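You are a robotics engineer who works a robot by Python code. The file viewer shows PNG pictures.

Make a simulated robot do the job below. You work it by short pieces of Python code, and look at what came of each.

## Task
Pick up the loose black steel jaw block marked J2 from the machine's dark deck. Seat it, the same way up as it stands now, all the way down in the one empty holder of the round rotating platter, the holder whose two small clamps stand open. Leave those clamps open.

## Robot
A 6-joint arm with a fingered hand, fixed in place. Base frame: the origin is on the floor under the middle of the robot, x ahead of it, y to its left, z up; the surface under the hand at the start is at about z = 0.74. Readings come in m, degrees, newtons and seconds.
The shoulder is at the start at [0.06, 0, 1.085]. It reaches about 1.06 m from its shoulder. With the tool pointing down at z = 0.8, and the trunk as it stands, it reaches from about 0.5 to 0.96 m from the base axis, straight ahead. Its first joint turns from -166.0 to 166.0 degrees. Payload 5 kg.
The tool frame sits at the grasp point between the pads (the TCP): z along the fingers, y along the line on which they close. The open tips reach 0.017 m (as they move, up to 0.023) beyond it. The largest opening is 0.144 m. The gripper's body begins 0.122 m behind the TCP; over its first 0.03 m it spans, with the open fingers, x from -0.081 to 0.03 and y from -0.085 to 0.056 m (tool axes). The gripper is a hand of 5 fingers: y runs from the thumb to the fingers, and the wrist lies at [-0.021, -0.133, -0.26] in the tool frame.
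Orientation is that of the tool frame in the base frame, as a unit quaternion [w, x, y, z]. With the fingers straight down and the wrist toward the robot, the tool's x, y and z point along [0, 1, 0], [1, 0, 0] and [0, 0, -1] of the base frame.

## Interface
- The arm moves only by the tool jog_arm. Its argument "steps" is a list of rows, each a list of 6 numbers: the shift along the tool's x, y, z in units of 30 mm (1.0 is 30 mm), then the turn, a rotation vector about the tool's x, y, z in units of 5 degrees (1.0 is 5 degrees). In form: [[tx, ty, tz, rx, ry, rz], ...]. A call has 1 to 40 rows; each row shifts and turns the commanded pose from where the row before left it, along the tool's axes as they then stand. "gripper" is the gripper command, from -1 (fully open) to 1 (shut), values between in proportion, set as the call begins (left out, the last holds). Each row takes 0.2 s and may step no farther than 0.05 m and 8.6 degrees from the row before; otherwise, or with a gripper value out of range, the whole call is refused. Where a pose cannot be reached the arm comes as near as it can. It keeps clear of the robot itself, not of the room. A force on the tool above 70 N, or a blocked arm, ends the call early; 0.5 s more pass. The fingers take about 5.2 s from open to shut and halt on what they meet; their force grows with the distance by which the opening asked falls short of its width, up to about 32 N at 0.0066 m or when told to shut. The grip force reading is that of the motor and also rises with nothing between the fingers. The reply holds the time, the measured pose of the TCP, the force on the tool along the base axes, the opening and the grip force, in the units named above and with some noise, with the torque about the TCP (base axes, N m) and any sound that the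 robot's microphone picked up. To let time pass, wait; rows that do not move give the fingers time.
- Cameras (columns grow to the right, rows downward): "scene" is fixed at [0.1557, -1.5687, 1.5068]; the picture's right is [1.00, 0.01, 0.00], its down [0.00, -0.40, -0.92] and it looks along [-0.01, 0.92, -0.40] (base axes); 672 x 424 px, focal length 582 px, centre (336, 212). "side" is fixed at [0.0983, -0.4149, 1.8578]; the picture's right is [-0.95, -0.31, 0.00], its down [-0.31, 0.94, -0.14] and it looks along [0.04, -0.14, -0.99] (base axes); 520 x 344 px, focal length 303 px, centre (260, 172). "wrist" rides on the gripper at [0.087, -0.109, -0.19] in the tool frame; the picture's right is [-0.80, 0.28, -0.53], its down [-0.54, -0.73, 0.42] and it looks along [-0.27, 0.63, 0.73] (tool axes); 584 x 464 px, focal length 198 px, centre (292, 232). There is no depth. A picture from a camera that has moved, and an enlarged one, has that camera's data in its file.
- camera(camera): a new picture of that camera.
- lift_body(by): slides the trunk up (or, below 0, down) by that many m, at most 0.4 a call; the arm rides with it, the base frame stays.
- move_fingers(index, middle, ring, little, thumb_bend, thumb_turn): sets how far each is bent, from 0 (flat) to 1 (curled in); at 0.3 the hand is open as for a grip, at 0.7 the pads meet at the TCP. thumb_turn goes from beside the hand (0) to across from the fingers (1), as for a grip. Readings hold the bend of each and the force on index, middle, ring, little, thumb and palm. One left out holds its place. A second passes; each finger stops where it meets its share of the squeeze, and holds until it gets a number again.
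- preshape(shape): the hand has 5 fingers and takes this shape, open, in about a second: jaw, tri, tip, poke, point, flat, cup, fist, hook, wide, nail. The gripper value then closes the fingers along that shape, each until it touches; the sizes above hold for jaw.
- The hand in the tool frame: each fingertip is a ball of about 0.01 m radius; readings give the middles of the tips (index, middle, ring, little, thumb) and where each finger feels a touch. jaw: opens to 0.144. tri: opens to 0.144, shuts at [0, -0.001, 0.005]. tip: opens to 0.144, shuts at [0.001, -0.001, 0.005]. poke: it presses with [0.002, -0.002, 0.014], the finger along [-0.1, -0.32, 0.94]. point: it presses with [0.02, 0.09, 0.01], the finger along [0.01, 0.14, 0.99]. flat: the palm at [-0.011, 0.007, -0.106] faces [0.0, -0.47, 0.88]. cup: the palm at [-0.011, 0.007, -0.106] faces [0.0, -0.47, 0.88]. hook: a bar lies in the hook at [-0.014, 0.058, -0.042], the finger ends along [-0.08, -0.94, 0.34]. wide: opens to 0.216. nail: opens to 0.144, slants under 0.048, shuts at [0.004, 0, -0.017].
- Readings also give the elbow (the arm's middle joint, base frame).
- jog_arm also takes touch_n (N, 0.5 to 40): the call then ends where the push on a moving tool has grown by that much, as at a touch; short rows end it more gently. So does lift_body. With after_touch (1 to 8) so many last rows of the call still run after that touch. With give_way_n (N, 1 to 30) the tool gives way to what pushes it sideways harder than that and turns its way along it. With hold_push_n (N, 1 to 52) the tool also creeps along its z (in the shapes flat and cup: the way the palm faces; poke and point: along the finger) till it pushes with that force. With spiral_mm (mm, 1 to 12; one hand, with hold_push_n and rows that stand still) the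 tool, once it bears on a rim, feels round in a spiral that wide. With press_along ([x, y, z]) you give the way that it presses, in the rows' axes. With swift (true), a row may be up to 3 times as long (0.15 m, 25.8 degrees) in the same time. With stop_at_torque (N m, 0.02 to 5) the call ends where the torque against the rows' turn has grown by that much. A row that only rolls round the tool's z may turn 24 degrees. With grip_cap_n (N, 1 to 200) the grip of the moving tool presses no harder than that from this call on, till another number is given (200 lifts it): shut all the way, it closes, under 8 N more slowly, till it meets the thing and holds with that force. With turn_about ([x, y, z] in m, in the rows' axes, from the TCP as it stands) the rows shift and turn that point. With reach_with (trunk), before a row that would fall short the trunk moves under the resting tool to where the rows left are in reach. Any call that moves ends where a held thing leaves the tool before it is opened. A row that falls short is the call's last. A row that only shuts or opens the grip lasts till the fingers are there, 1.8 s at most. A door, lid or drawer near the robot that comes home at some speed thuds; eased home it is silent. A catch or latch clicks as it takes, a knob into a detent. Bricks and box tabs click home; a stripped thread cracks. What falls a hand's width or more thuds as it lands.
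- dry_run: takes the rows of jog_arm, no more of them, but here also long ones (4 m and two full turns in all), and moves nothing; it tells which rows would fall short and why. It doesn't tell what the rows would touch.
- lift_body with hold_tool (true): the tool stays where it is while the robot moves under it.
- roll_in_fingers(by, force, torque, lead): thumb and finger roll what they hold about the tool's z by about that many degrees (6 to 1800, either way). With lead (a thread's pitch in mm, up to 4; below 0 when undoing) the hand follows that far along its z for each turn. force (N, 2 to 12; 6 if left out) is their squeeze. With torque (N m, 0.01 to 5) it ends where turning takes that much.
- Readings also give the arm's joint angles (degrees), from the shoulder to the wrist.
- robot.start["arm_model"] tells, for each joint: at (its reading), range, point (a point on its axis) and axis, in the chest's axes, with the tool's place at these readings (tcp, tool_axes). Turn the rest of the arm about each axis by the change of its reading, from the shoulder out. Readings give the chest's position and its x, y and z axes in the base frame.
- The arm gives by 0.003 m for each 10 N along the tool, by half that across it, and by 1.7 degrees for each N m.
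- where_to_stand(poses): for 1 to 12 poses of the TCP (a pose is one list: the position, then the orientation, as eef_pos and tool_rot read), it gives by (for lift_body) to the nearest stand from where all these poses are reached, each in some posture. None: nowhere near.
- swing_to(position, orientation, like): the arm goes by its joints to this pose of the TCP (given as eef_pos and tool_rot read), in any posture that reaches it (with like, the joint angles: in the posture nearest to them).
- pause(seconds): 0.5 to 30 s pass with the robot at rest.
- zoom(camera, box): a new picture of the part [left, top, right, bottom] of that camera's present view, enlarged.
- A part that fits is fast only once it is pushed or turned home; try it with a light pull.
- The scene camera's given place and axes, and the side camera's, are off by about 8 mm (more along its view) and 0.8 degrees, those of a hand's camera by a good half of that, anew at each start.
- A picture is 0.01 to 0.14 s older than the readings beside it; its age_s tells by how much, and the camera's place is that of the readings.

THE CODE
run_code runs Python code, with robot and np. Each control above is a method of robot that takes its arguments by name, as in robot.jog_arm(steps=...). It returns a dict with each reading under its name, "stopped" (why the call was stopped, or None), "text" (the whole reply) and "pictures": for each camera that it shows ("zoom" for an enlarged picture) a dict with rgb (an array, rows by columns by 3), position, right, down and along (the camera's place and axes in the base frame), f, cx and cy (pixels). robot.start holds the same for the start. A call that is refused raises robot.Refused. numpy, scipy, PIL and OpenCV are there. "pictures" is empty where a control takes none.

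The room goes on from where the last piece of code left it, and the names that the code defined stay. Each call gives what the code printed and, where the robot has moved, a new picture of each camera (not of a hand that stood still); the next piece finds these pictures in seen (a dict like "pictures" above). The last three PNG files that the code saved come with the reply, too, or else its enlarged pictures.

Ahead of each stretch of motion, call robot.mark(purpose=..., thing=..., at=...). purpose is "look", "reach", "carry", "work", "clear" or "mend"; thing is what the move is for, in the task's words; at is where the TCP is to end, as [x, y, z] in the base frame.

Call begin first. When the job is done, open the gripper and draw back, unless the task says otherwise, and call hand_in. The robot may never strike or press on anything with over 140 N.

Request:
begin()

```text
The code runs in /workdir/runs/start0.
time_s: 0.0
eef_pos: [0.025, -0.4548, 1.2295]
tool_rot: [0.0, 0.707, 0.707, 0.0]
force: [0.7, -1.1, 0.0]
wrist_torque: [-0.02, 0.01, 0.03]
opening: 0.1437
gripper_force: 0.2
shape: jaw
bend: [0.3, 0.3, 0.3, 0.3, 0.3, 0.97]
finger forces: [0.1, 0.0, 0.0, 0.0, 0.0, 0.0]
fingertips: [[0.0092, 0.0812, 0.0046], [-0.017, 0.0819, 0.0062], [-0.0389, 0.0837, 0.0004], [-0.0617, 0.0802, -0.0262], [-0.0008, -0.0831, 0.0029]]
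joint angles: [109.4, 9.5, 0.0, 77.2, -12.0, 131.3, -151.6]
elbow: [0.026, -0.0917, 1.4276]
trunk travel left (down, up): [-0.494, 0.096]
chest position: [-0.0003, -0.0002, 1.0854]
chest axes: [[1.0, -0.0004, 0.0007], [0.0004, 1.0, 0.0009], [-0.0007, -0.0009, 1.0]]
at 0 s; pictures: scene, wrist, side
```

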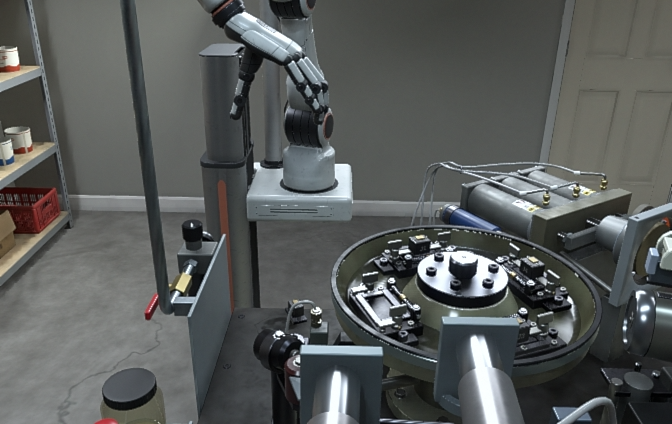

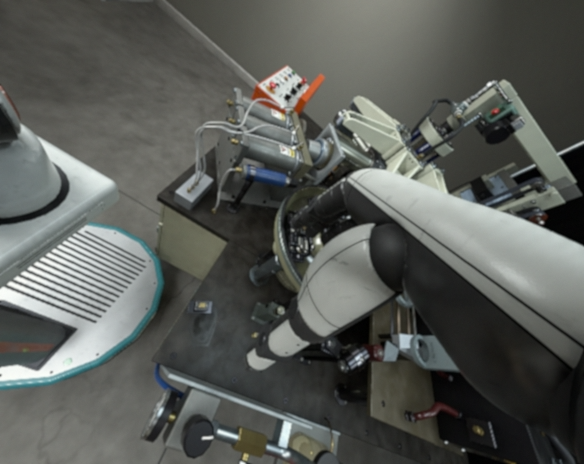

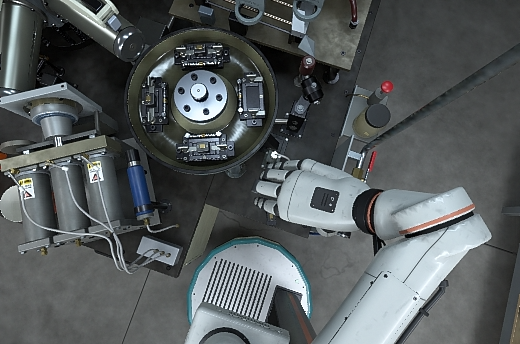

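```python
import numpy as np
from PIL import Image
s=robot.start
print({k:v for k,v in s.items() if k not in('pictures','text')})
for k,p in s['pictures'].items():
    print(k,{a:b for a,b in p.items() if a!='rgb'},p['rgb'].shape)
z1=robot.zoom(camera='side',box=[120,20,290,180])
z2=robot.zoom(camera='scene',box=[320,210,620,400])
z3=robot.zoom(camera='wrist',box=[140,260,300,390])
```

```text
{'stopped': None, 'time_s': 0.0, 'eef_pos': [0.025, -0.4548, 1.2295], 'tool_rot': [0.0, 0.707, 0.707, 0.0], 'force': [0.7, -1.1, 0.0], 'wrist_torque': [-0.02, 0.01, 0.03], 'opening': 0.1437, 'gripper_force': 0.2, 'shape': 'jaw', 'bend': [0.3, 0.3, 0.3, 0.3, 0.3, 0.97], 'finger forces': [0.1, 0.0, 0.0, 0.0, 0.0, 0.0], 'fingertips': [[0.0092, 0.0812, 0.0046], [-0.017, 0.0819, 0.0062], [-0.0389, 0.0837, 0.0004], [-0.0617, 0.0802, -0.0262], [-0.0008, -0.0831, 0.0029]], 'joint angles': [109.4, 9.5, 0.0, 77.2, -12.0, 131.3, -151.6], 'elbow': [0.026, -0.0917, 1.4276], 'trunk travel left (down, up)': [-0.494, 0.096], 'chest position': [-0.0003, -0.0002, 1.0854], 'chest axes': [[1.0, -0.0004, 0.0007], [0.0004, 1.0, 0.0009], [-0.0007, -0.0009, 1.0]], 'arm_model': {'at': [109.42, 9.47, 0.0, 77.21, -12.03, 131.35, -151.58], 'range': [[-164.0, 164.0], [-84.0, 118.0], [0.0, 0.0], [2.0, 147.0], [-164.0, 164.0], [-164.0, 164.0], [-172.0, 172.0]], 'point': [[0.0607, 0.0008, -0.1714], [0.0608, 0.0009, 0.0002], [0.055, -0.0154, 0.1049], [0.0288, -0.0901, 0.3428], [-0.014, -0.2115, 0.3896], [-0.1066, -0.4741, 0.4061], [-0.0645, -0.4742, 0.3501]], 'axis': [[-0.0007, -0.0009, -1.0], [0.9431, -0.3326, -0.0004], [0.0, 0.0, 0.0], [0.9431, -0.3326, -0.0004], [-0.332, -0.9414, 0.059], [0.6291, -0.7626, -0.151], [0.6013, -0.0017, -0.799]], 'slides': [False, False, False, False, False, False, False], 'tcp': [0.0266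, -0.4533, 0.1457], 'tool_axes': [[0.0013, 1.0, -0.0011], [1.0, -0.0013, -0.0006], [-0.0006, -0.0011, -1.0]]}}
scene {'position': array([ 0.1557, -1.5687,  1.5068]), 'right': array([1.    , 0.0081, 0.    ]), 'down': array([ 0.0032, -0.3996, -0.9167]), 'along': array([-0.0074,  0.9166, -0.3996]), 'f': 582.5, 'cx': 336.0, 'cy': 212.0, 'age_s': 0.109} (424, 672, 3)
wrist {'position': array([-0.0845, -0.3696,  1.419 ]), 'right': array([ 0.2812, -0.7963,  0.5354]), 'down': array([-0.7266, -0.5412, -0.4233]), 'along': array([ 0.6269, -0.2701, -0.7308]), 'f': 198.1, 'cx': 292.0, 'cy': 232.0, 'age_s': 0.02} (464, 584, 3)
side {'position': array([ 0.0983, -0.4149,  1.8578]), 'right': array([-0.9504, -0.311 ,  0.    ]), 'down': array([-0.3077,  0.9404, -0.1448]), 'along': array([ 0.045 , -0.1377, -0.9895]), 'f': 302.6, 'cx': 260.0, 'cy': 172.0, 'age_s': 0.101} (344, 520, 3)
at 0 s; pictures: 002_zoom.png, 003_zoom.png, 004_zoom.png
```

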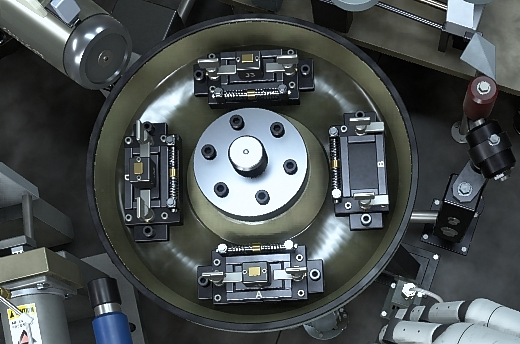

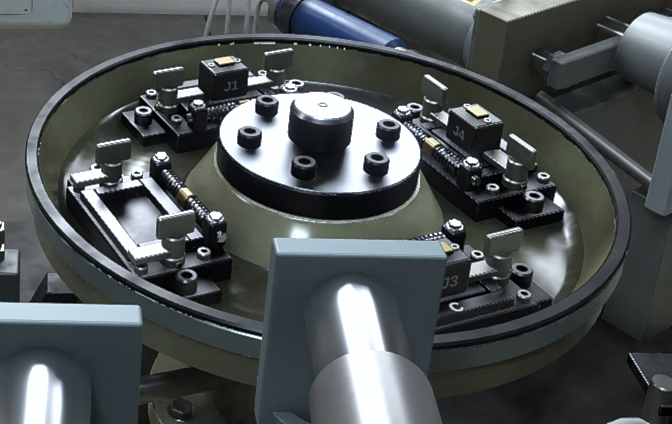

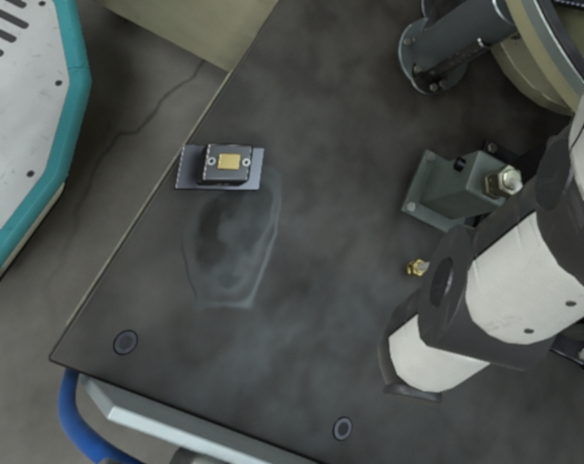

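```python
zb=robot.zoom(camera='wrist',box=[178,288,228,328])
zh=robot.zoom(camera='side',box=[213,68,293,128])
zs=robot.zoom(camera='scene',box=[340,262,452,352])
for z in (zb,zh,zs):
    p=z['pictures']['zoom'];print({a:b for a,b in p.items() if a!='rgb'},p['rgb'].shape)
```

```text
{'position': array([-0.0845, -0.3696,  1.419 ]), 'right': array([ 0.2812, -0.7963,  0.5354]), 'down': array([-0.7266, -0.5412, -0.4233]), 'along': array([ 0.6269, -0.2701, -0.7308]), 'f': 2298.3, 'cx': 1324.4, 'cy': -649.6, 'age_s': 0.02} (464, 584, 3)
{'position': array([ 0.0983, -0.4149,  1.8578]), 'right': array([-0.9504, -0.311 ,  0.    ]), 'down': array([-0.3077,  0.9404, -0.1448]), 'along': array([ 0.045 , -0.1377, -0.9895]), 'f': 1734.6, 'cx': 300.1, 'cy': 596.3, 'age_s': 0.101} (344, 520, 3)
{'position': array([ 0.1557, -1.5687,  1.5068]), 'right': array([1.    , 0.0081, 0.    ]), 'down': array([ 0.0032, -0.3996, -0.9167]), 'along': array([-0.0074,  0.9166, -0.3996]), 'f': 2744.1, 'cx': 53.3, 'cy': -235.6, 'age_s': 0.109} (424, 672, 3)
at 0 s; pictures: 005_zoom.png, 006_zoom.png, 007_zoom.png
```

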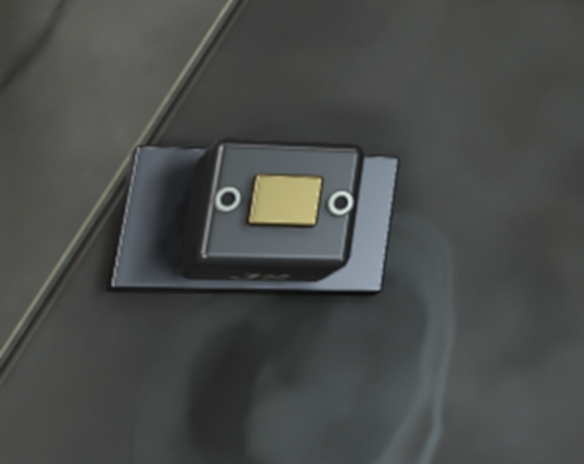

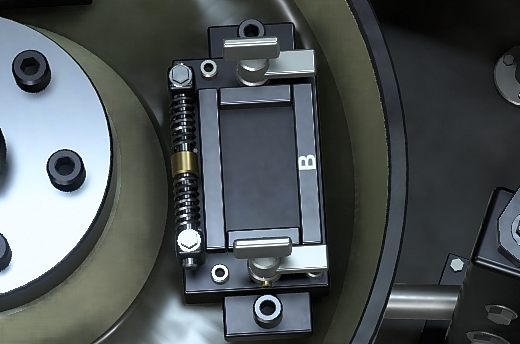

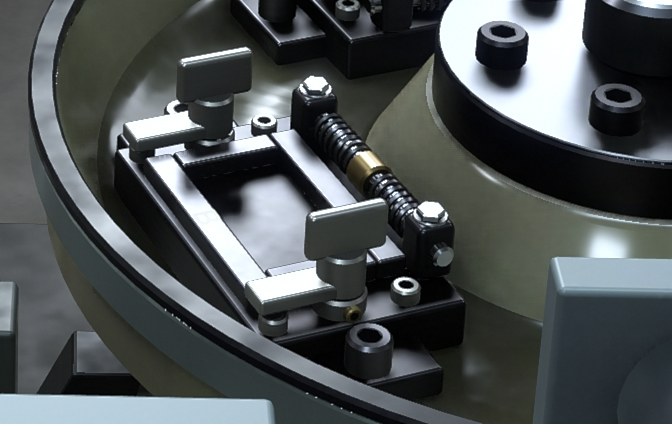

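```python
zA=robot.zoom(camera='side',box=[168,120,248,175])
zJ1=robot.zoom(camera='scene',box=[365,218,465,282])
zD=robot.zoom(camera='scene',box=[180,280,340,400])
```

```text
at 0 s; pictures: 008_zoom.png, 009_zoom.png, 010_zoom.png
```

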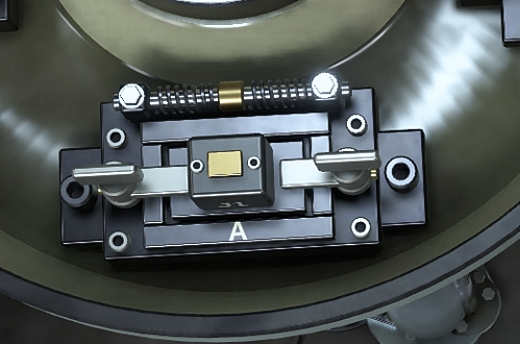

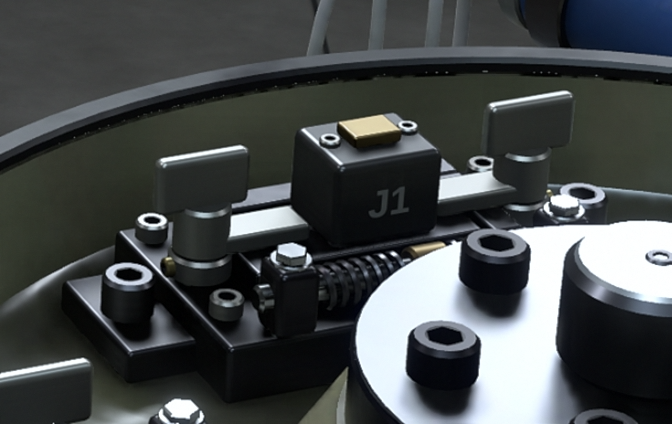

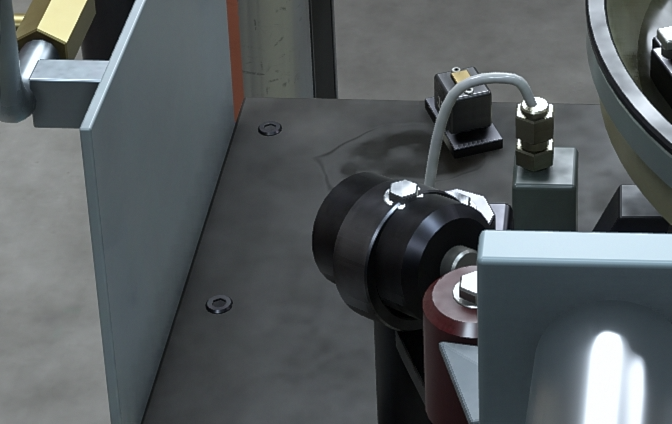

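```python
zB=robot.zoom(camera='scene',box=[268,290,316,322])
zS=robot.zoom(camera='side',box=[230,130,370,260])
p=zB['pictures']['zoom'];print({a:b for a,b in p.items() if a!='rgb'},p['rgb'].shape)
```

```text
{'position': array([ 0.1557, -1.5687,  1.5068]), 'right': array([1.    , 0.0081, 0.    ]), 'down': array([ 0.0032, -0.3996, -0.9167]), 'along': array([-0.0074,  0.9166, -0.3996]), 'f': 7717.7, 'cx': 919.0, 'cy': -1033.5, 'age_s': 0.109} (424, 672, 3)
at 0 s; pictures: 011_zoom.png, 012_zoom.png
```

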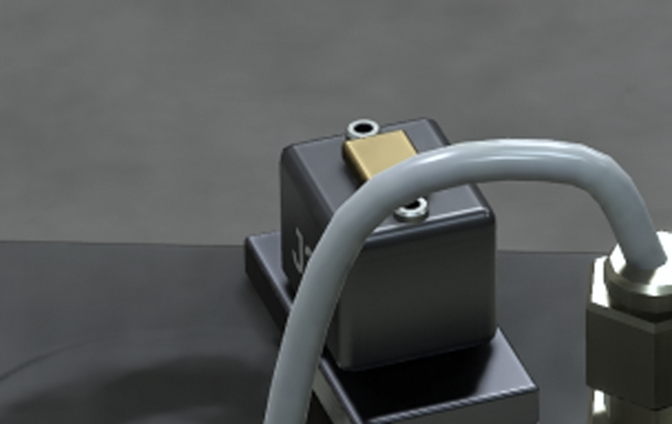

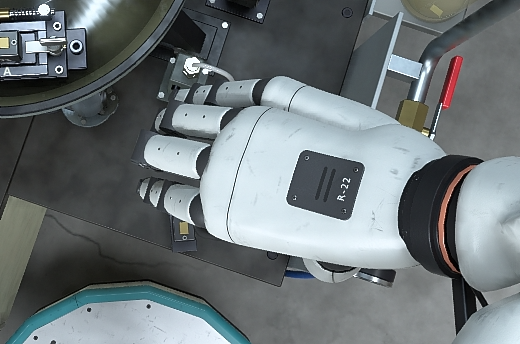

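```python
zB2=robot.zoom(camera='side',box=[252,204,292,231])
zB3=robot.zoom(camera='scene',box=[264,292,328,332])
zb2=robot.zoom(camera='wrist',box=[185,294,219,321])
for z in (zB2,zB3,zb2):
    p=z['pictures']['zoom'];print({a:b for a,b in p.items() if a in('f','cx','cy')},p['rgb'].shape)
```

```text
{'f': 3854.8, 'cx': 107.1, 'cy': -407.7} (344, 520, 3)
{'f': 6115.9, 'cx': 756.0, 'cy': -838.0} (424, 672, 3)
{'f': 3170.1, 'cx': 1732.0, 'cy': -976.0} (464, 584, 3)
at 0 s; pictures: 013_zoom.png, 014_zoom.png, 015_zoom.png
```

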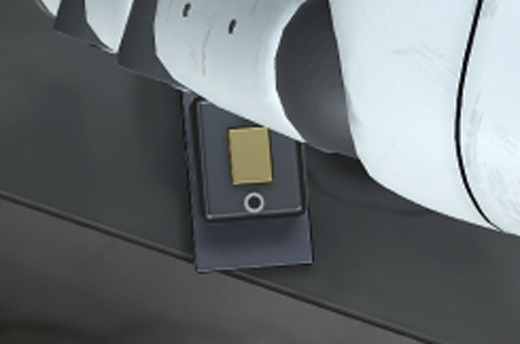

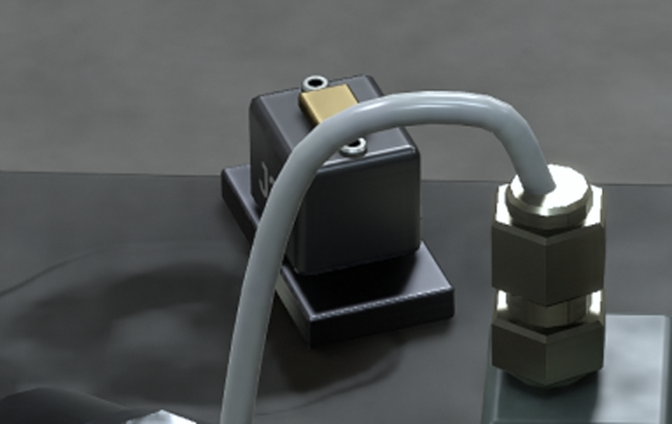

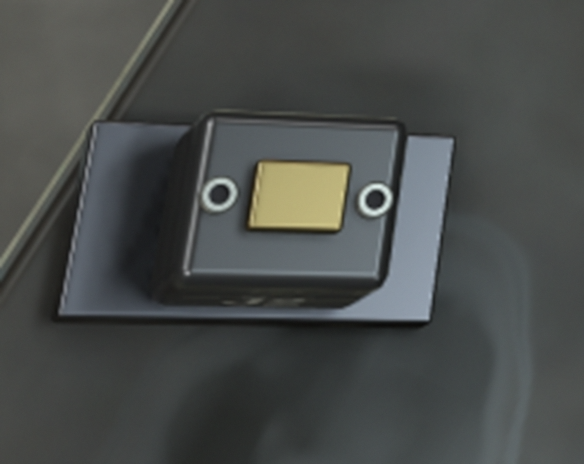

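```python
def P(z):
    return z['pictures']['zoom'] if 'pictures' in z else z
def ray(p,u,v):
    p=P(p)
    d=p['along']+p['right']*(u-p['cx'])/p['f']+p['down']*(v-p['cy'])/p['f']
    return np.array(p['position'],float),d/np.linalg.norm(d)
def tri(*rs):
    A=np.zeros((3,3));b=np.zeros(3)
    for o,d in rs:
        M=np.eye(3)-np.outer(d,d);A+=M;b+=M@o
    x=np.linalg.solve(A,b)
    return x.round(4),[round(float(np.linalg.norm(np.cross(x-o,d))),4) for o,d in rs]
def onz(p,u,v,z):
    o,d=ray(p,u,v);return (o+d*(z-o[2])/d[2]).round(4)
def proj(p,X):
    p=P(p);d=np.array(X)-p['position']
    return np.array([p['cx']+p['f']*d@p['right']/(d@p['along']),p['cy']+p['f']*d@p['down']/(d@p['along'])])
print('screw near robot',tri(ray(zB2,254,202),ray(zB3,315,82),ray(zb2,219,194)))
print('screw far',tri(ray(zB3,354,145),ray(zb2,375,199)))
print('brass',tri(ray(zB2,250,155),ray(zB3,334,106),ray(zb2,298,196)))
print('plate corner -x,+y',tri(ray(zB2,313,263),ray(zB3,222,170),ray(zb2,59,316)))
print('plate corner +x,+y',tri(ray(zB2,197,271),ray(zb2,94,123)))
print('plate corner -x,-y',tri(ray(zB3,310,318),ray(zb2,430,321)))
print('plate corner +x,-y',tri(ray(zB3,453,289),ray(zb2,454,138)))
# holder
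print('bolt spring far from robot',tri(ray(zh,181,75),ray(zs,430,211)))
print('bolt spring near robot',tri(ray(zh,188,241),ray(zs,315,85)))
print('small screw -y',tri(ray(zh,208,68),ray(zs,405,286)))
print('small screw +y',tri(ray(zh,220,273),ray(zs,264,121)))
print('big screw -y',tri(ray(zh,251,29),ray(zs,369,336)))
print('pocket corner +x+y',tri(ray(zh,227,251),ray(zs,277,147)))
```

```text
screw near robot (array([ 0.0487, -0.4173,  0.7815]), [0.0073, 0.002, 0.0082])
screw far (array([ 0.0553, -0.4428,  0.7825]), [0.0046, 0.0046])
brass (array([ 0.0537, -0.4291,  0.7828]), [0.0073, 0.002, 0.0083])
plate corner -x,+y (array([ 0.0262, -0.4065,  0.7517]), [0.0076, 0.0019, 0.0085])
plate corner +x,+y (array([ 0.0613, -0.395 ,  0.6915]), [0.0039, 0.0039])
plate corner -x,-y (array([ 0.0467, -0.4661,  0.754 ]), [0.0045, 0.0045])
plate corner +x,-y (array([ 0.0769, -0.4535,  0.7529]), [0.0043, 0.0043])
bolt spring far from robot (array([ 0.2796, -0.7772,  0.998 ]), [0.0029, 0.0029])
bolt spring near robot (array([ 0.2473, -0.6928,  0.9975]), [0.0028, 0.0028])
small screw -y (array([ 0.2708, -0.7935,  0.9789]), [0.0033, 0.0033])
small screw +y (array([ 0.2293, -0.6875,  0.9789]), [0.0025, 0.0025])
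big screw -y (array([ 0.2559, -0.8219,  0.9787]), [0.0033, 0.0033])
pocket corner +x+y (array([ 0.2317, -0.7011,  0.9758]), [0.0009, 0.0009])
at 0 s; pictures: none, as the robot has not moved
```

```python
g1=robot.zoom(camera='scene',box=[100,200,400,424])
g2=robot.zoom(camera='side',box=[270,50,450,260])
g3=robot.zoom(camera='wrist',box=[120,320,360,464])
for z in (g1,g2,g3):
    p=z['pictures']['zoom'];print({a:b for a,b in p.items() if a in('f','cx','cy')},p['rgb'].shape)
```

```text
{'f': 1102.5, 'cx': 498.8, 'cy': 22.7} (424, 672, 3)
{'f': 495.6, 'cx': 96.2, 'cy': 199.8} (344, 520, 3)
{'f': 482.1, 'cx': 418.5, 'cy': -100.5} (464, 584, 3)
at 0 s; pictures: 016_zoom.png, 017_zoom.png, 018_zoom.png
```

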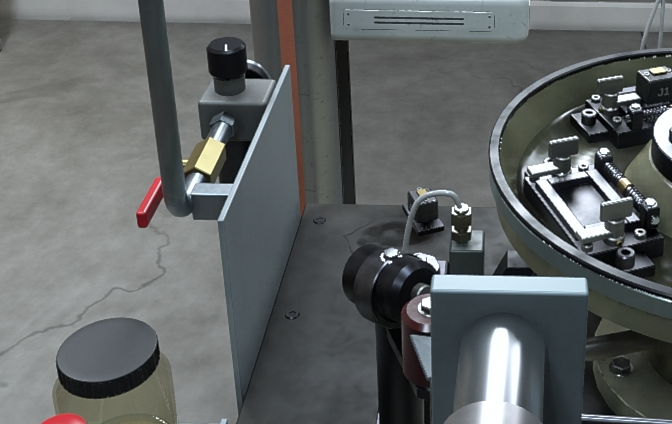

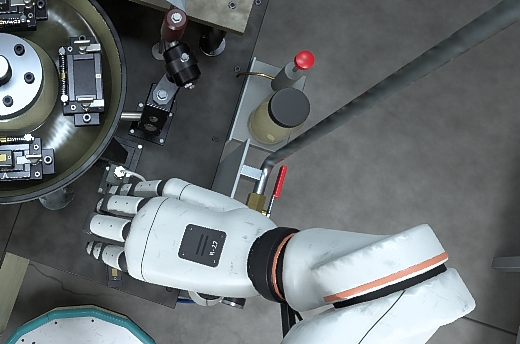

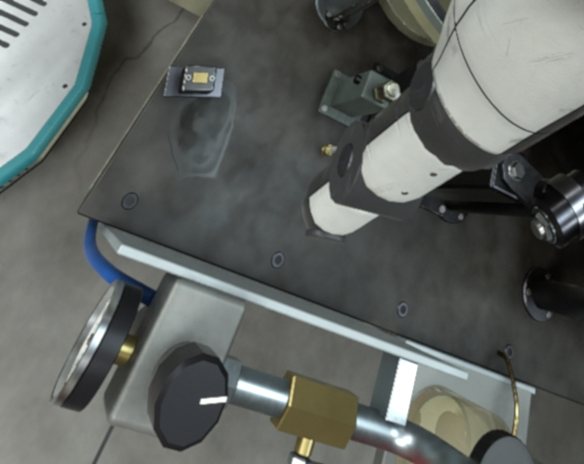

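```python
h1=robot.zoom(camera='scene',box=[170,0,370,130])
h2=robot.zoom(camera='side',box=[245,145,335,225])
h3=robot.zoom(camera='wrist',box=[220,160,440,390])
for z in (h1,h2,h3):
    p=z['pictures']['zoom'];print({a:b for a,b in p.items() if a in('f','cx','cy')},p['rgb'].shape)
```

```text
{'f': 1899.7, 'cx': 551.3, 'cy': 691.4} (424, 672, 3)
{'f': 1301.0, 'cx': 131.0, 'cy': 116.1} (344, 520, 3)
{'f': 399.7, 'cx': 215.3, 'cy': 145.3} (464, 584, 3)
at 0 s; pictures: 019_zoom.png, 020_zoom.png, 021_zoom.png
```

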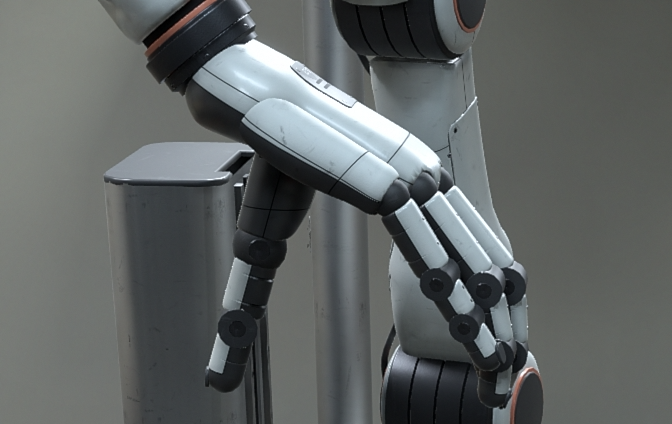

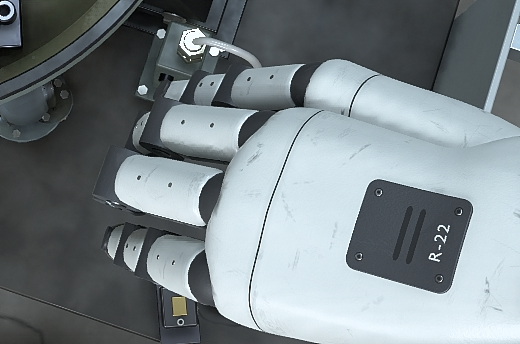

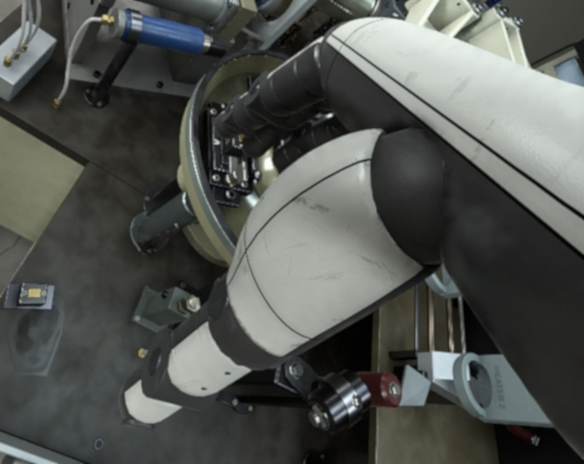

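```python
print('guard top +y end',tri(ray(g1,288,66),ray(g3,122,250)))
print('guard top -y end',tri(ray(g1,222,218),ray(g3,466,376),ray(g2,249,141)))
print('reg knob top',tri(ray(g1,226,46),ray(g3,192,402)))
print('deck screw 1',tri(ray(g1,319,221),ray(g3,130,201)))
print('deck screw ?',tri(ray(g1,292,315),ray(g3,278,259)))
print('deck corner',tri(ray(g1,305,205),ray(g3,78,212),ray(g2,176,308)))
print('sensor nut',tri(ray(g1,462,209),ray(g3,392,90),ray(g2,119,172)))
print('pipe bottom',tri(ray(g1,178,205),ray(g2,268,166)))
sc=s['pictures']['scene'];sd=s['pictures']['side'];wr=s['pictures']['wrist']
print('pipe top?',tri(ray(sc,131,0),ray(sd,505,60)),tri(ray(sc,131,0),ray(sd,450,95)))
print('hub',tri(ray(z1,246,152),ray(z2,323,103)))
for uv in [(246,13),(418,170),(262,331),(87,170)]:
    print(onz(z1,*uv,1.0))
for uv in [(26,165),(630,220),(300,35)]:
    print(onz(z2,*uv,1.0))
from scipy.spatial.transform import Rotation as Rot
def Rq(q): return Rot.from_quat([q[1],q[2],q[3],q[0]]).as_matrix()
R0=Rq(s['tool_rot']);p0=np.array(s['eef_pos'])
for t in s['fingertips']:
    X=p0+R0@np.array(t);print(X.round(4),proj(h1,X).round(),proj(h2,X).round(),proj(h3,X).round(),proj(g3,X).round())
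```

```text
guard top +y end (array([-0.1031, -0.4274,  0.9539]), [0.0068, 0.0068])
guard top -y end (array([-0.1027, -0.7385,  0.9546]), [0.0046, 0.0095, 0.0051])
reg knob top (array([-0.1522, -0.499 ,  1.0133]), [0.0071, 0.0071])
deck screw 1 (array([-0.0775, -0.436 ,  0.7481]), [0.0049, 0.0049])
deck screw ? (array([-0.0781, -0.6147,  0.7488]), [0.0048, 0.0048])
deck corner (array([-0.0982, -0.3966,  0.7448]), [0.0019, 0.0072, 0.0055])
sensor nut (array([ 0.11  , -0.6202,  0.8851]), [0.0018, 0.0082, 0.0071])
pipe bottom (array([-0.1477, -0.7036,  0.9446]), [0.0004, 0.0004])
pipe top? (array([-0.1447, -0.7173,  1.4621]), [0.0132, 0.0132]) (array([-0.1303, -0.6767,  1.4407]), [0.0199, 0.0199])
hub (array([ 0.3687, -0.6938,  1.0458]), [0.0035, 0.0035])
[ 0.4589 -0.9075  1.    ]
[ 0.1531 -0.7594  1.    ]
[ 0.2826 -0.4808  1.    ]
[ 0.5877 -0.6172  1.    ]
[ 0.1404 -0.7116  1.    ]
[ 0.5686 -0.784   1.    ]
[ 0.3904 -0.4749  1.    ]
[ 0.1062 -0.4456  1.2249] [484. 375.] [135. 241.] [230. 124.] [ 436. -127.]
[ 0.1069 -0.4718  1.2233] [484. 388.] [150. 189.] [257. 144.] [ 469. -102.]
[ 0.1087 -0.4937  1.2291] [485. 388.] [161. 144.] [285. 155.] [503. -89.]
[ 0.1052 -0.5165  1.2557] [476. 352.] [184.  94.] [335. 161.] [562. -82.]
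[-0.0581 -0.4556  1.2266] [208. 375.] [468. 327.] [155. 386.] [346. 190.]
at 0 s; pictures: none, as the robot has not moved
```

```python
import cv2, time
SZ={'scene':(672,424),'side':(520,344),'wrist':(584,464)}
def mosaic(cam,k=4,tiles=None):
    W,H=SZ[cam];w,h=W//k,H//k
    out=np.zeros((H*k,W*k,3),np.uint8);meta=[];poses=[]
    for j in range(k):
        for i in range(k):
            if tiles is not None and (i,j) not in tiles: continue
            p=robot.zoom(camera=cam,box=[i*w,j*h,(i+1)*w,(j+1)*h])['pictures']['zoom']
            assert p['rgb'].shape[:2]==(H,W),p['rgb'].shape
            out[j*H:(j+1)*H,i*W:(i+1)*W]=p['rgb']
            meta.append([p['f'],p['cx']+i*W,p['cy']+j*H]);poses.append(np.r_[p['position'],p['right'],p['down'],p['along']])
    m=np.mean(meta,0);q=np.mean(poses,0)
    return dict(rgb=out,f=m[0],cx=m[1],cy=m[2],position=q[:3],right=q[3:6],down=q[6:9],along=q[9:],spread=(np.ptp(meta,axis=0),np.ptp(poses,axis=0).max()))
t=time.time()
M0={c:mosaic(c) for c in SZ}
print(time.time()-t)
for c in M0: print(c,{a:b for a,b in M0[c].items() if a!='rgb'})
def crop(m,box,name,scale=1,pts=None,lines=None):
    im=m['rgb'][box[1]:box[3],box[0]:box[2]]
    im=cv2.resize(im,None,fx=scale,fy=scale,interpolation=cv2.INTER_CUBIC if scale>=1 else cv2.INTER_AREA).copy()
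    f=lambda q:(int(round(((q[0]-box[0])*scale-.5)*16)),int(round(((q[1]-box[1])*scale-.5)*16)))
    if pts is not None:
        for q in pts: cv2.circle(im,f(q),2*16,(255,0,0),-1,cv2.LINE_AA,4)
    if lines is not None:
        for a,b,*c in lines: cv2.line(im,f(a),f(b),c[0] if c else (0,255,0),1,cv2.LINE_AA,4)
    Image.fromarray(im).save(name)
crop(M0['side'],[960,400,2080,1376],'a.png',0.9)
crop(M0['scene'],[400,0,1700,1400],'b.png',0.7)
```

```text
27.698423624038696
scene {'f': np.float64(2329.9000000000005), 'cx': np.float64(1344.0), 'cy': np.float64(848.0), 'position': array([ 0.1557, -1.5687,  1.5068]), 'right': array([1.    , 0.0081, 0.    ]), 'down': array([ 0.0032, -0.3996, -0.9167]), 'along': array([-0.0074,  0.9166, -0.3996]), 'spread': (array([0., 0., 0.]), np.float64(0.0))}
side {'f': np.float64(1210.2000000000003), 'cx': np.float64(1040.0), 'cy': np.float64(688.0), 'position': array([ 0.0983, -0.4149,  1.8578]), 'right': array([-0.9504, -0.311 ,  0.    ]), 'down': array([-0.3077,  0.9404, -0.1448]), 'along': array([ 0.045 , -0.1377, -0.9895]), 'spread': (array([0., 0., 0.]), np.float64(0.0))}
wrist {'f': np.float64(792.5), 'cx': np.float64(1168.0), 'cy': np.float64(928.0), 'position': array([-0.0845, -0.3696,  1.419 ]), 'right': array([ 0.2812, -0.7963,  0.5354]), 'down': array([-0.7266, -0.5412, -0.4233]), 'along': array([ 0.6269, -0.2701, -0.7308]), 'spread': (array([0., 0., 0.]), np.float64(0.0))}
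at 0 s; pictures: a.png, b.png
```

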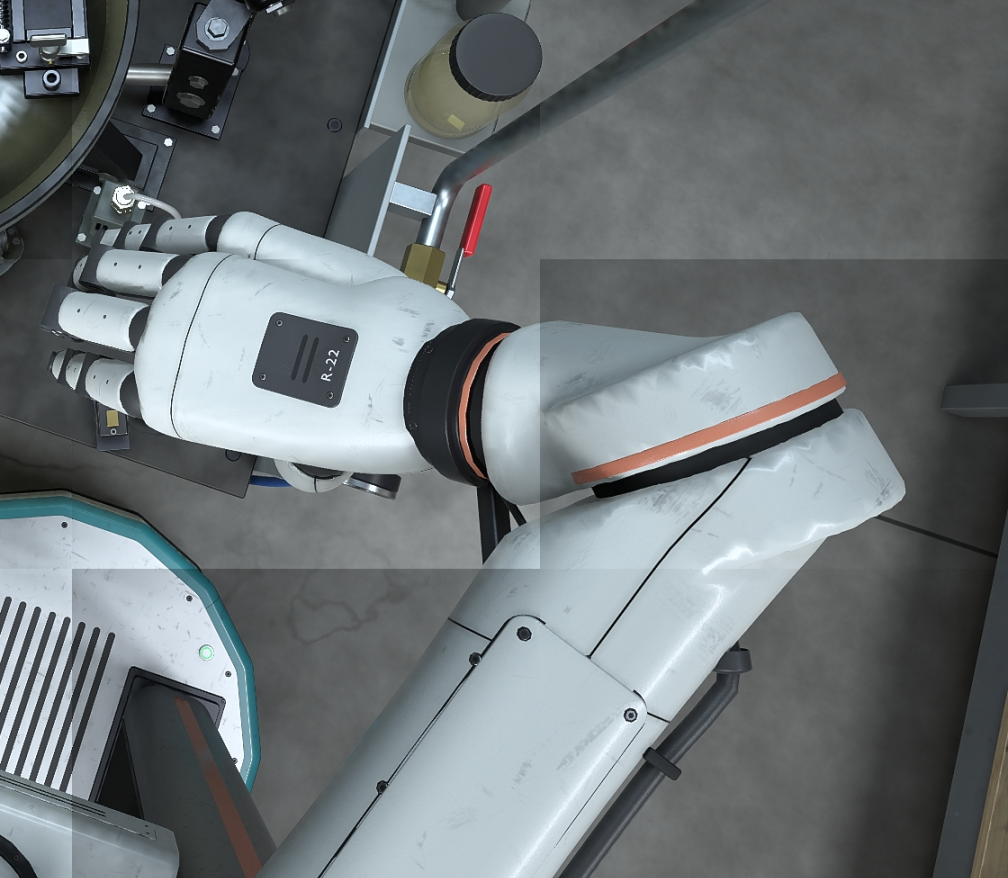

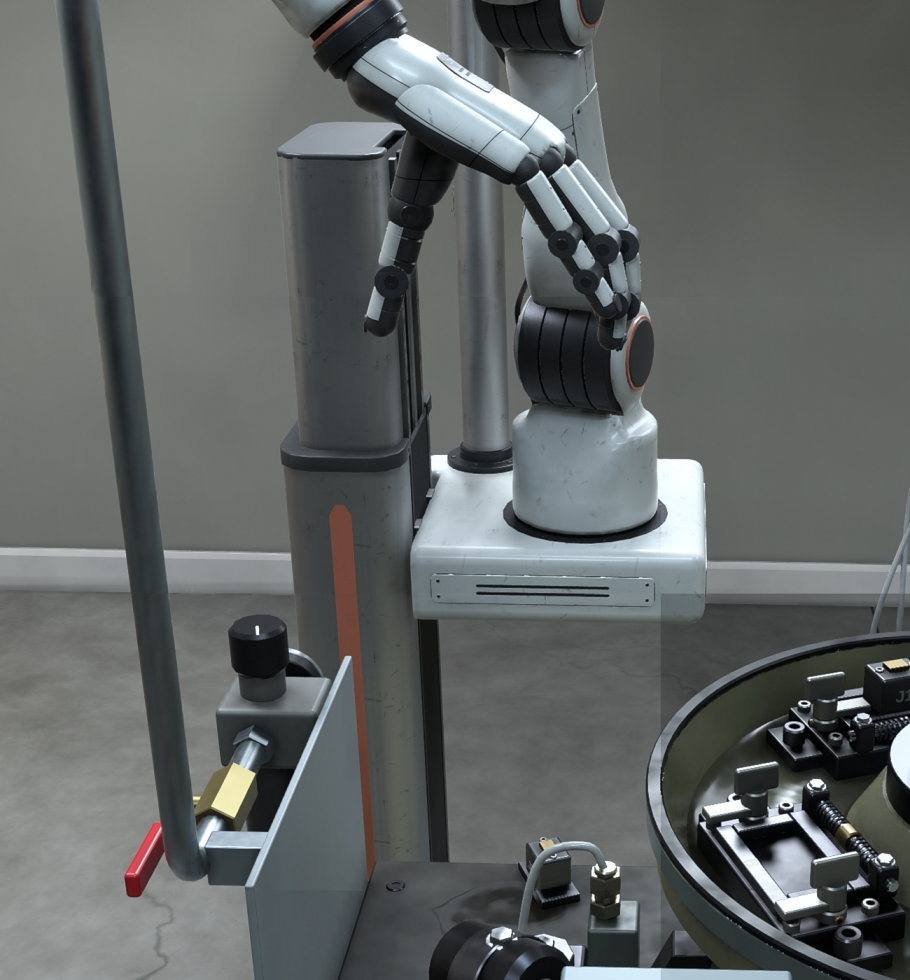

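```python
def quad(p,uvs,z):
    X=np.array([onz(p,u,v,z) for u,v in uvs])
    e=np.roll(X,-1,0)-X
    print('centre',X.mean(0).round(4),'len',np.linalg.norm(e,axis=1).round(4),'ang',np.degrees(np.arctan2(e[:,1],e[:,0])).round(1))
    return X
quad(zb2,[(94,123),(454,138),(430,321),(59,316)],0.75)
quad(zb2,[(203,114),(406,121),(387,284),(178,278)],0.778)
quad(zB2,[(197,271),(313,263),(298,84),(181,91)],0.75)
quad(zh,[(220,105),(292,101),(301,247),(227,251)],0.972)
quad(zs,[(183,166),(277,147),(372,262),(265,272)],0.976)
def Rtool(yaw):
    a=np.radians(yaw);y=np.array([np.cos(a),np.sin(a),0]);z=np.array([0,0,-1.]);return np.c_[np.cross(y,z),y,z]
def rows_between(poses):
    rows=[]
    for (pa,Ra),(pb,Rb) in zip(poses[:-1],poses[1:]):
        rows.append(list(Ra.T@(pb-pa)/0.03)+list(np.degrees(Rot.from_matrix(Ra.T@Rb).as_rotvec())/5))
    return [[float(x) for x in r] for r in rows]
ps=[(p0,R0),(np.array([0.047,-0.43,0.87]),Rtool(19)),(np.array([0.047,-0.43,0.772]),Rtool(19)),(np.array([0.047,-0.43,1.09]),Rtool(19)),(np.array([0.225,-0.745,1.09]),Rtool(21)),(np.array([0.225,-0.745,0.995]),Rtool(21))]
print(robot.dry_run(steps=rows_between(ps))['text'])
```

```text
centre [ 0.0458 -0.432   0.75  ] len [0.0633 0.0328 0.0632 0.0328] ang [ -67.1 -157.   112.9   23.1]
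centre [ 0.0461 -0.4318  0.778 ] len [0.0345 0.0281 0.0347 0.0274] ang [ -66.6 -155.8  112.2   23.9]
centre [ 0.0587 -0.4219  0.75  ] len [0.0329 0.0504 0.0334 0.0508] ang [-158.   -67.5   21.4  113.1]
centre [ 0.2298 -0.7478  0.972 ] len [0.0388 0.0821 0.0394 0.0819] ang [-158.4  111.5   21.3  -68.9]
centre [ 0.2265 -0.7437  0.976 ] len [0.0374 0.0793 0.0375 0.0719] ang [  21.   -69.6 -170.3  110.8]
would fall short: row 4, 5 (row 4: the arm is stretched; short by 0.102 m and 0.0 degrees; no clear posture reaches the last pose from here; it does with the tool turned by [-28.0, -11.0, 0.0] degrees about the base axes; with reach_with the robot looks for a place from which the rows are in reach)
fingertips at the last pose, as now bent (base frame): [[0.298, -0.708, 0.991], [0.308, -0.731, 0.99], [0.317, -0.752, 0.996], [0.322, -0.773, 1.022], [0.148, -0.775, 0.993]]
at 0 s; pictures: scene, wrist, side
```

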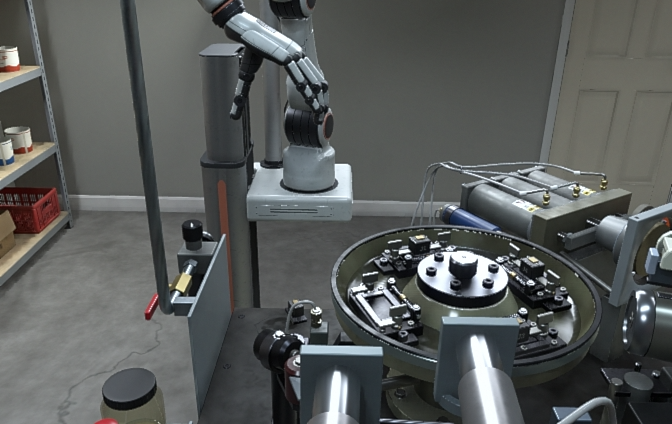

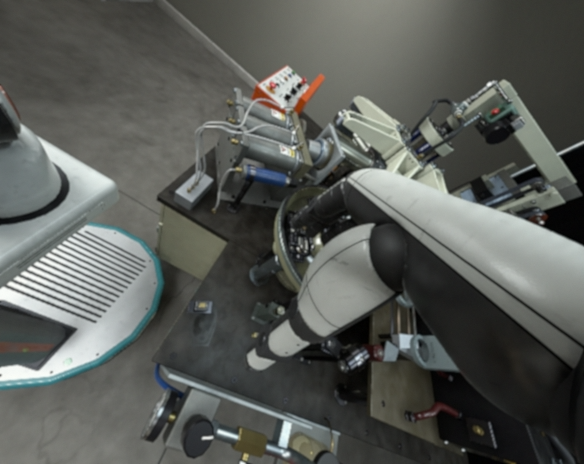

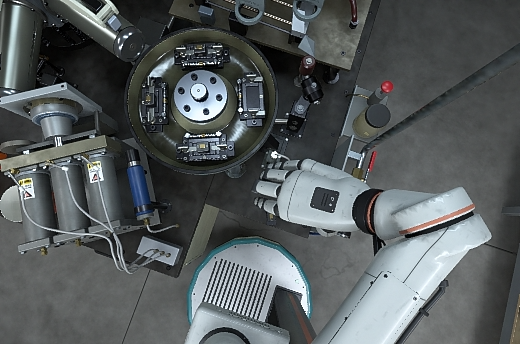

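```python
def Rlean(yaw,ly=0,lx=0):
    return Rtool(yaw)@Rot.from_rotvec([0,np.radians(ly),0]).as_matrix()@Rot.from_rotvec([np.radians(lx),0,0]).as_matrix()
for name,Ra,Rb in [('B',Rtool(-67),Rtool(-69)),('A20',Rlean(23,-20),Rlean(21,-20)),('A25',Rlean(23,-25),Rlean(21,-25))]:
    ps=[(p0,R0),(np.array([0.047,-0.43,0.87]),Ra),(np.array([0.047,-0.43,0.772]),Ra),(np.array([0.047,-0.43,1.07]),Ra),(np.array([0.225,-0.745,1.07]),Rb),(np.array([0.225,-0.745,0.995]),Rb)]
    print(name,(Rb@np.array([-0.021,-0.133,-0.26])).round(3),robot.dry_run(steps=rows_between(ps))['text'])
print('J1 screw -x',tri(ray(zA,254,162),ray(zJ1,330,139)))
print('J1 screw +x',tri(ray(zA,197,165),ray(zJ1,408,126)))
print('J1 brass',tri(ray(zA,225,164),ray(zJ1,369,125)))
print('A wing -x  ends',tri(ray(zA,379,156),ray(zJ1,158,161)),tri(ray(zA,315,158),ray(zJ1,246,148)))
print('A wing +x  ends',tri(ray(zA,137,175),ray(zJ1,488,104)),tri(ray(zA,73,175),ray(zJ1,572,93)))
print('A bolt',tri(ray(zA,325,85),ray(zJ1,291,250)),tri(ray(zA,131,96),ray(zJ1,564,202)))
print('A small screws',tri(ray(zA,356,124),ray(zJ1,226,298)),tri(ray(zA,361,227),ray(zJ1,151,220)),tri(ray(zA,119,240),ray(zJ1,481,162)))
print('B wing -y',tri(ray(zh,277,42),ray(zs,307,212)),tri(ray(zh,224,45),ray(zs,385,200)))
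print('B wing +y',tri(ray(zh,290,243),ray(zs,178,60)),tri(ray(zh,234,245),ray(zs,249,49)))
print('B brass on spring',tri(ray(zh,184,162),ray(zs,368,170)))
print('B frame corners',tri(ray(zh,305,162),ray(zs,207,217)),tri(ray(zh,292,101),ray(zs,266,271)),tri(ray(zh,199,90),ray(zs,405,255)))
print('flange bolt',tri(ray(zh,66,168),ray(zs,502,32)),tri(ray(zh,30,68),ray(zs,617,96)))
```

```text
B [-0.067  0.117  0.26 ] every row is in reach
fingertips at the last pose, as now bent (base frame): [[0.263, -0.817, 0.991], [0.24, -0.827, 0.99], [0.219, -0.836, 0.996], [0.197, -0.841, 1.022], [0.196, -0.667, 0.993]]
A20 [-0.149  0.017  0.252] would fall short: row 1, 2, 3, 4 (row 1: joint 6 at its end (1 is at the shoulder); short by 0.113 m and 10.0 degrees; another posture of the arm reaches the last pose; with reach_with the robot looks for a place from which the rows are in reach)
fingertips at the last pose, as now bent (base frame): [[0.299, -0.71, 0.988], [0.308, -0.732, 0.995], [0.316, -0.749, 1.009], [0.317, -0.761, 1.041], [0.148, -0.775, 0.993]]
A25 [-0.157  0.037  0.245] would fall short: row 1, 2, 3, 4 (row 1: joint 6 at its end (1 is at the shoulder); short by 0.136 m and 13.0 degrees; another posture of the arm reaches the last pose; with reach_with the robot looks for a place from which the rows are in reach)
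fingertips at the last pose, as now bent (base frame): [[0.299, -0.71, 0.987], [0.308, -0.731, 0.997], [0.316, -0.748, 1.012], [0.316, -0.758, 1.045], [0.148, -0.776, 0.993]]
J1 screw -x (array([ 0.3014, -0.5573,  1.0103]), [0.0031, 0.0031])
J1 screw +x (array([ 0.3256, -0.5478,  1.0101]), [0.0033, 0.0033])
J1 brass (array([ 0.3133, -0.5519,  1.0123]), [0.0031, 0.0031])
A wing -x  ends (array([ 0.2486, -0.5775,  1.0126]), [0.002, 0.002]) (array([ 0.2755, -0.5675,  1.0121]), [0.0027, 0.0027])
A wing +x  ends (array([ 0.3504, -0.5348,  1.011 ]), [0.0028, 0.0028]) (array([ 0.3776, -0.5256,  1.0106]), [0.0035, 0.0035])
A bolt (array([ 0.2854, -0.6044,  0.9985]), [0.0029, 0.0029]) (array([ 0.3689, -0.5712,  0.9975]), [0.0039, 0.0039])
A small screws (array([ 0.2692, -0.5954,  0.9782]), [0.0032, 0.0032]) (array([ 0.2507, -0.5488,  0.9789]), [0.0029, 0.0029]) (array([ 0.3561, -0.5072,  0.9784]), [0.0042, 0.0042])
B wing -y (array([ 0.2352, -0.8031,  1.0139]), [0.0026, 0.0026]) (array([ 0.2613, -0.7936,  1.0126]), [0.0022, 0.0022])
B wing +y (array([ 0.1958, -0.7029,  1.0133]), [0.0021, 0.0021]) (array([ 0.2223, -0.6932,  1.0126]), [0.0024, 0.0024])
B brass on spring (array([ 0.2639, -0.736 ,  0.9884]), [0.0037, 0.0037])
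B frame corners (array([ 0.2052, -0.7582,  0.9827]), [0.0027, 0.0027]) (array([ 0.2231, -0.789 ,  0.9813]), [0.0021, 0.0021]) (array([ 0.2715, -0.7792,  0.9816]), [0.0027, 0.0027])
flange bolt (array([ 0.313 , -0.701 ,  1.0248]), [0.0029, 0.0029]) (array([ 0.347 , -0.7453,  1.0248]), [0.0037, 0.0037])
at 0 s; pictures: scene, wrist, side
```

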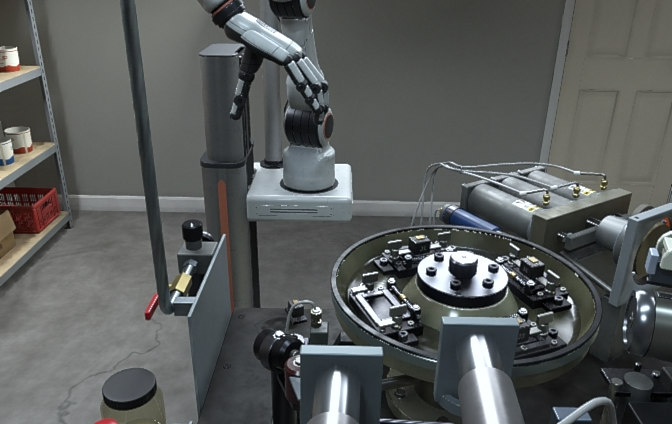

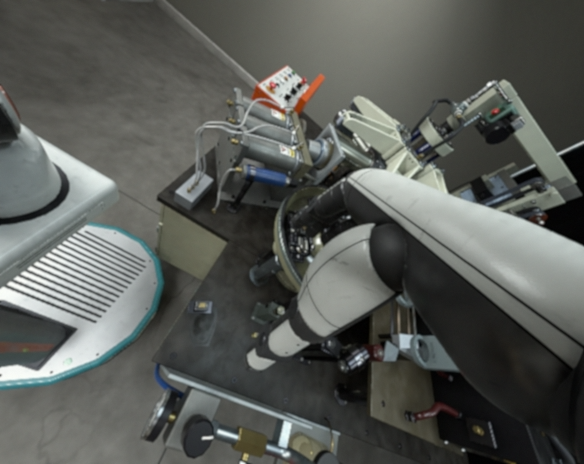

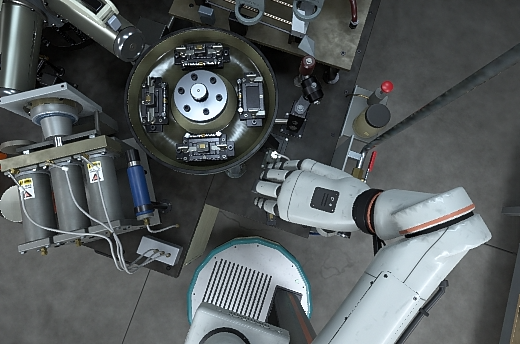

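```python
def qR(R):
    q=Rot.from_matrix(R).as_quat();return [float(q[3]),float(q[0]),float(q[1]),float(q[2])]
for name,Ra,Rb in [('C',Rtool(-157),Rtool(-159)),('C5',Rlean(-157,5),Rlean(-159,5))]:
    ps=[(p0,R0),(np.array([0.04,-0.44,1.08]),Rtool(-80)),(np.array([0.047,-0.43,0.87]),Ra),(np.array([0.047,-0.43,0.772]),Ra),(np.array([0.047,-0.43,1.06]),Ra),(np.array([0.222,-0.75,1.065]),Rb),(np.array([0.222,-0.75,1.0]),Rb)]
    print(name,(Rb@np.array([-0.021,-0.133,-0.26])).round(3),robot.dry_run(steps=rows_between(ps))['text'])
    print(robot.where_to_stand(poses=[[float(x) for x in p]+qR(R) for p,R in ps[1:]])['text'])
am=s['arm_model']
from scipy.optimize import least_squares
def fk(q,chest=np.array([0,0,1.0854])):
    T=np.eye(4);pts=[];axs=[]
    for i in range(7):
        a=np.array(am['axis'][i]);pt=np.array(am['point'][i])
        pts.append(T[:3,:3]@pt+T[:3,3]+chest);axs.append(T[:3,:3]@a)
        if np.linalg.norm(a)<.5: continue
        R=Rot.from_rotvec(a/np.linalg.norm(a)*np.radians(q[i]-am['at'][i])).as_matrix()
        A=np.eye(4);A[:3,:3]=R;A[:3,3]=pt-R@pt;T=T@A
    return T[:3,:3]@np.array(am['tcp'])+T[:3,3]+chest,T[:3,:3]@np.array(am['tool_axes']).T,np.array(pts),np.array(axs)
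def ik(p,R,q0,dz=0):
    ch=np.array([0,0,1.0854+dz])
    def f(x):
        q=np.insert(x,2,0);a,b,_,_=fk(q,ch);return np.r_[(a-p)*5,Rot.from_matrix(b.T@R).as_rotvec()]
    r=least_squares(f,np.delete(q0,2));return np.insert(r.x,2,0),r.cost
for dz in (0,0.09):
    q=np.array(am['at'])
    for p,R in [(p0+(np.array([0.047,-0.43,0.9])-p0)*t,Rtool(-157*t)) for t in np.linspace(0,1,9)]+[(np.array([0.047,-0.43,0.772]),Rtool(-157)),(np.array([0.047,-0.43,1.06]),Rtool(-157)),(np.array([0.14,-0.6,1.07]),Rtool(-157)),(np.array([0.222,-0.75,1.0]),Rtool(-159)),(np.array([0.222,-0.75,1.065]),Rtool(-159))]:
        q,c=ik(p,R,q,dz);print(dz,p.round(3),q.round(0),round(c,6))
```

```text
C [0.117 0.067 0.26 ] would fall short: row 5 (row 5: the arm is stretched; short by 0.008 m and 0.0 degrees; another posture of the arm reaches the last pose; with reach_with the robot looks for a place from which the rows are in reach)
fingertips at the last pose, as now bent (base frame): [[0.15, -0.787, 0.996], [0.14, -0.764, 0.995], [0.131, -0.743, 1.001], [0.126, -0.721, 1.027], [0.3, -0.72, 0.998]]
by: None
C5 [0.109 0.088 0.257] every row is in reach
fingertips at the last pose, as now bent (base frame): [[0.15, -0.788, 0.996], [0.14, -0.765, 0.993], [0.131, -0.743, 0.997], [0.125, -0.72, 1.021], [0.3, -0.721, 0.998]]
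by: None
0 [ 0.025 -0.455  1.23 ] [ 110.   10.    0.   77.  -12.  131. -152.] 0.0
0 [ 0.028 -0.452  1.188] [ 111.    1.    0.   93.    3.  106. -127.] 0.0
0 [ 0.03  -0.449  1.147] [ 111.   -7.    0.  107.   13.   84. -106.] 0.0
0 [ 0.033 -0.446  1.106] [108. -13.   0. 119.  18.  63. -82.] 0.0
0 [ 0.036 -0.442  1.065] [103. -18.   0. 129.  13.  43. -51.] 0.0
0 [ 0.039 -0.439  1.024] [ 95. -19.   0. 136. -13.  31.  -1.] 0.0
0 [ 0.042 -0.436  0.982] [ 86. -15.   0. 139. -49.  35.  54.] 0.0
0 [ 0.044 -0.433  0.941] [ 78.  -6.   0. 137. -65.  47.  85.] 0.0
0 [ 0.047 -0.43   0.9  ] [ 74.   4.   0. 133. -67.  59. 103.] 0.0
0 [ 0.047 -0.43   0.772] [ 74.  23.   0. 134. -80.  47. 131.] 0.0
0 [ 0.047 -0.43   1.06 ] [ 74. -10.   0. 122. -63.  80.  76.] 0.0
0 [ 0.14 -0.6   1.07] [ 70.  20.   0.  86. -65.  90.  71.] 0.0
0 [ 0.222 -0.75   1.   ] [ 68.  60.   0.  30. -72. 110.  56.] 0.0
0 [ 0.222 -0.75   1.065] [ 68.  66.   0.  12. -81. 124.  40.] 0.00024
0.09 [ 0.025 -0.455  1.23 ] [ 110.    9.    0.   90.   -3.  115. -149.] 0.0
0.09 [ 0.028 -0.452  1.188] [ 111.    3.    0.  104.   10.   93. -129.] 0.0
0.09 [ 0.03  -0.449  1.147] [ 111.   -4.    0.  117.   21.   72. -110.] 0.0
0.09 [ 0.033 -0.446  1.106] [108.  -9.   0. 128.  29.  50. -90.] 0.0
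0.09 [ 0.036 -0.442  1.065] [103. -11.   0. 137.  29.  29. -61.] 0.0
0.09 [ 0.039 -0.439  1.024] [ 95. -10.   0. 142. -14.  13.  11.] 0.0
0.09 [ 0.042 -0.436  0.982] [ 86.  -4.   0. 144. -75.  23.  88.] 0.0
0.09 [ 0.044 -0.433  0.941] [ 78.   6.   0. 141. -81.  38. 111.] 0.0
0.09 [ 0.047 -0.43   0.9  ] [ 74.  17.   0. 134. -75.  49. 122.] 0.0
0.09 [ 0.047 -0.43   0.772] [ 74.  39.   0. 130. -93.  43. 150.] 0.0
0.09 [ 0.047 -0.43   1.06 ] [ 74.  -3.   0. 129. -63.  68.  90.] 0.0
0.09 [ 0.14 -0.6   1.07] [ 70.  24.   0.  93. -63.  79.  83.] 0.0
0.09 [ 0.222 -0.75   1.   ] [ 68.  61.   0.  41. -67.  97.  69.] 0.0
0.09 [ 0.222 -0.75   1.065] [ 68.  60.   0.  35. -70. 105.  60.] 0.0
at 0 s; pictures: scene, wrist, side
```

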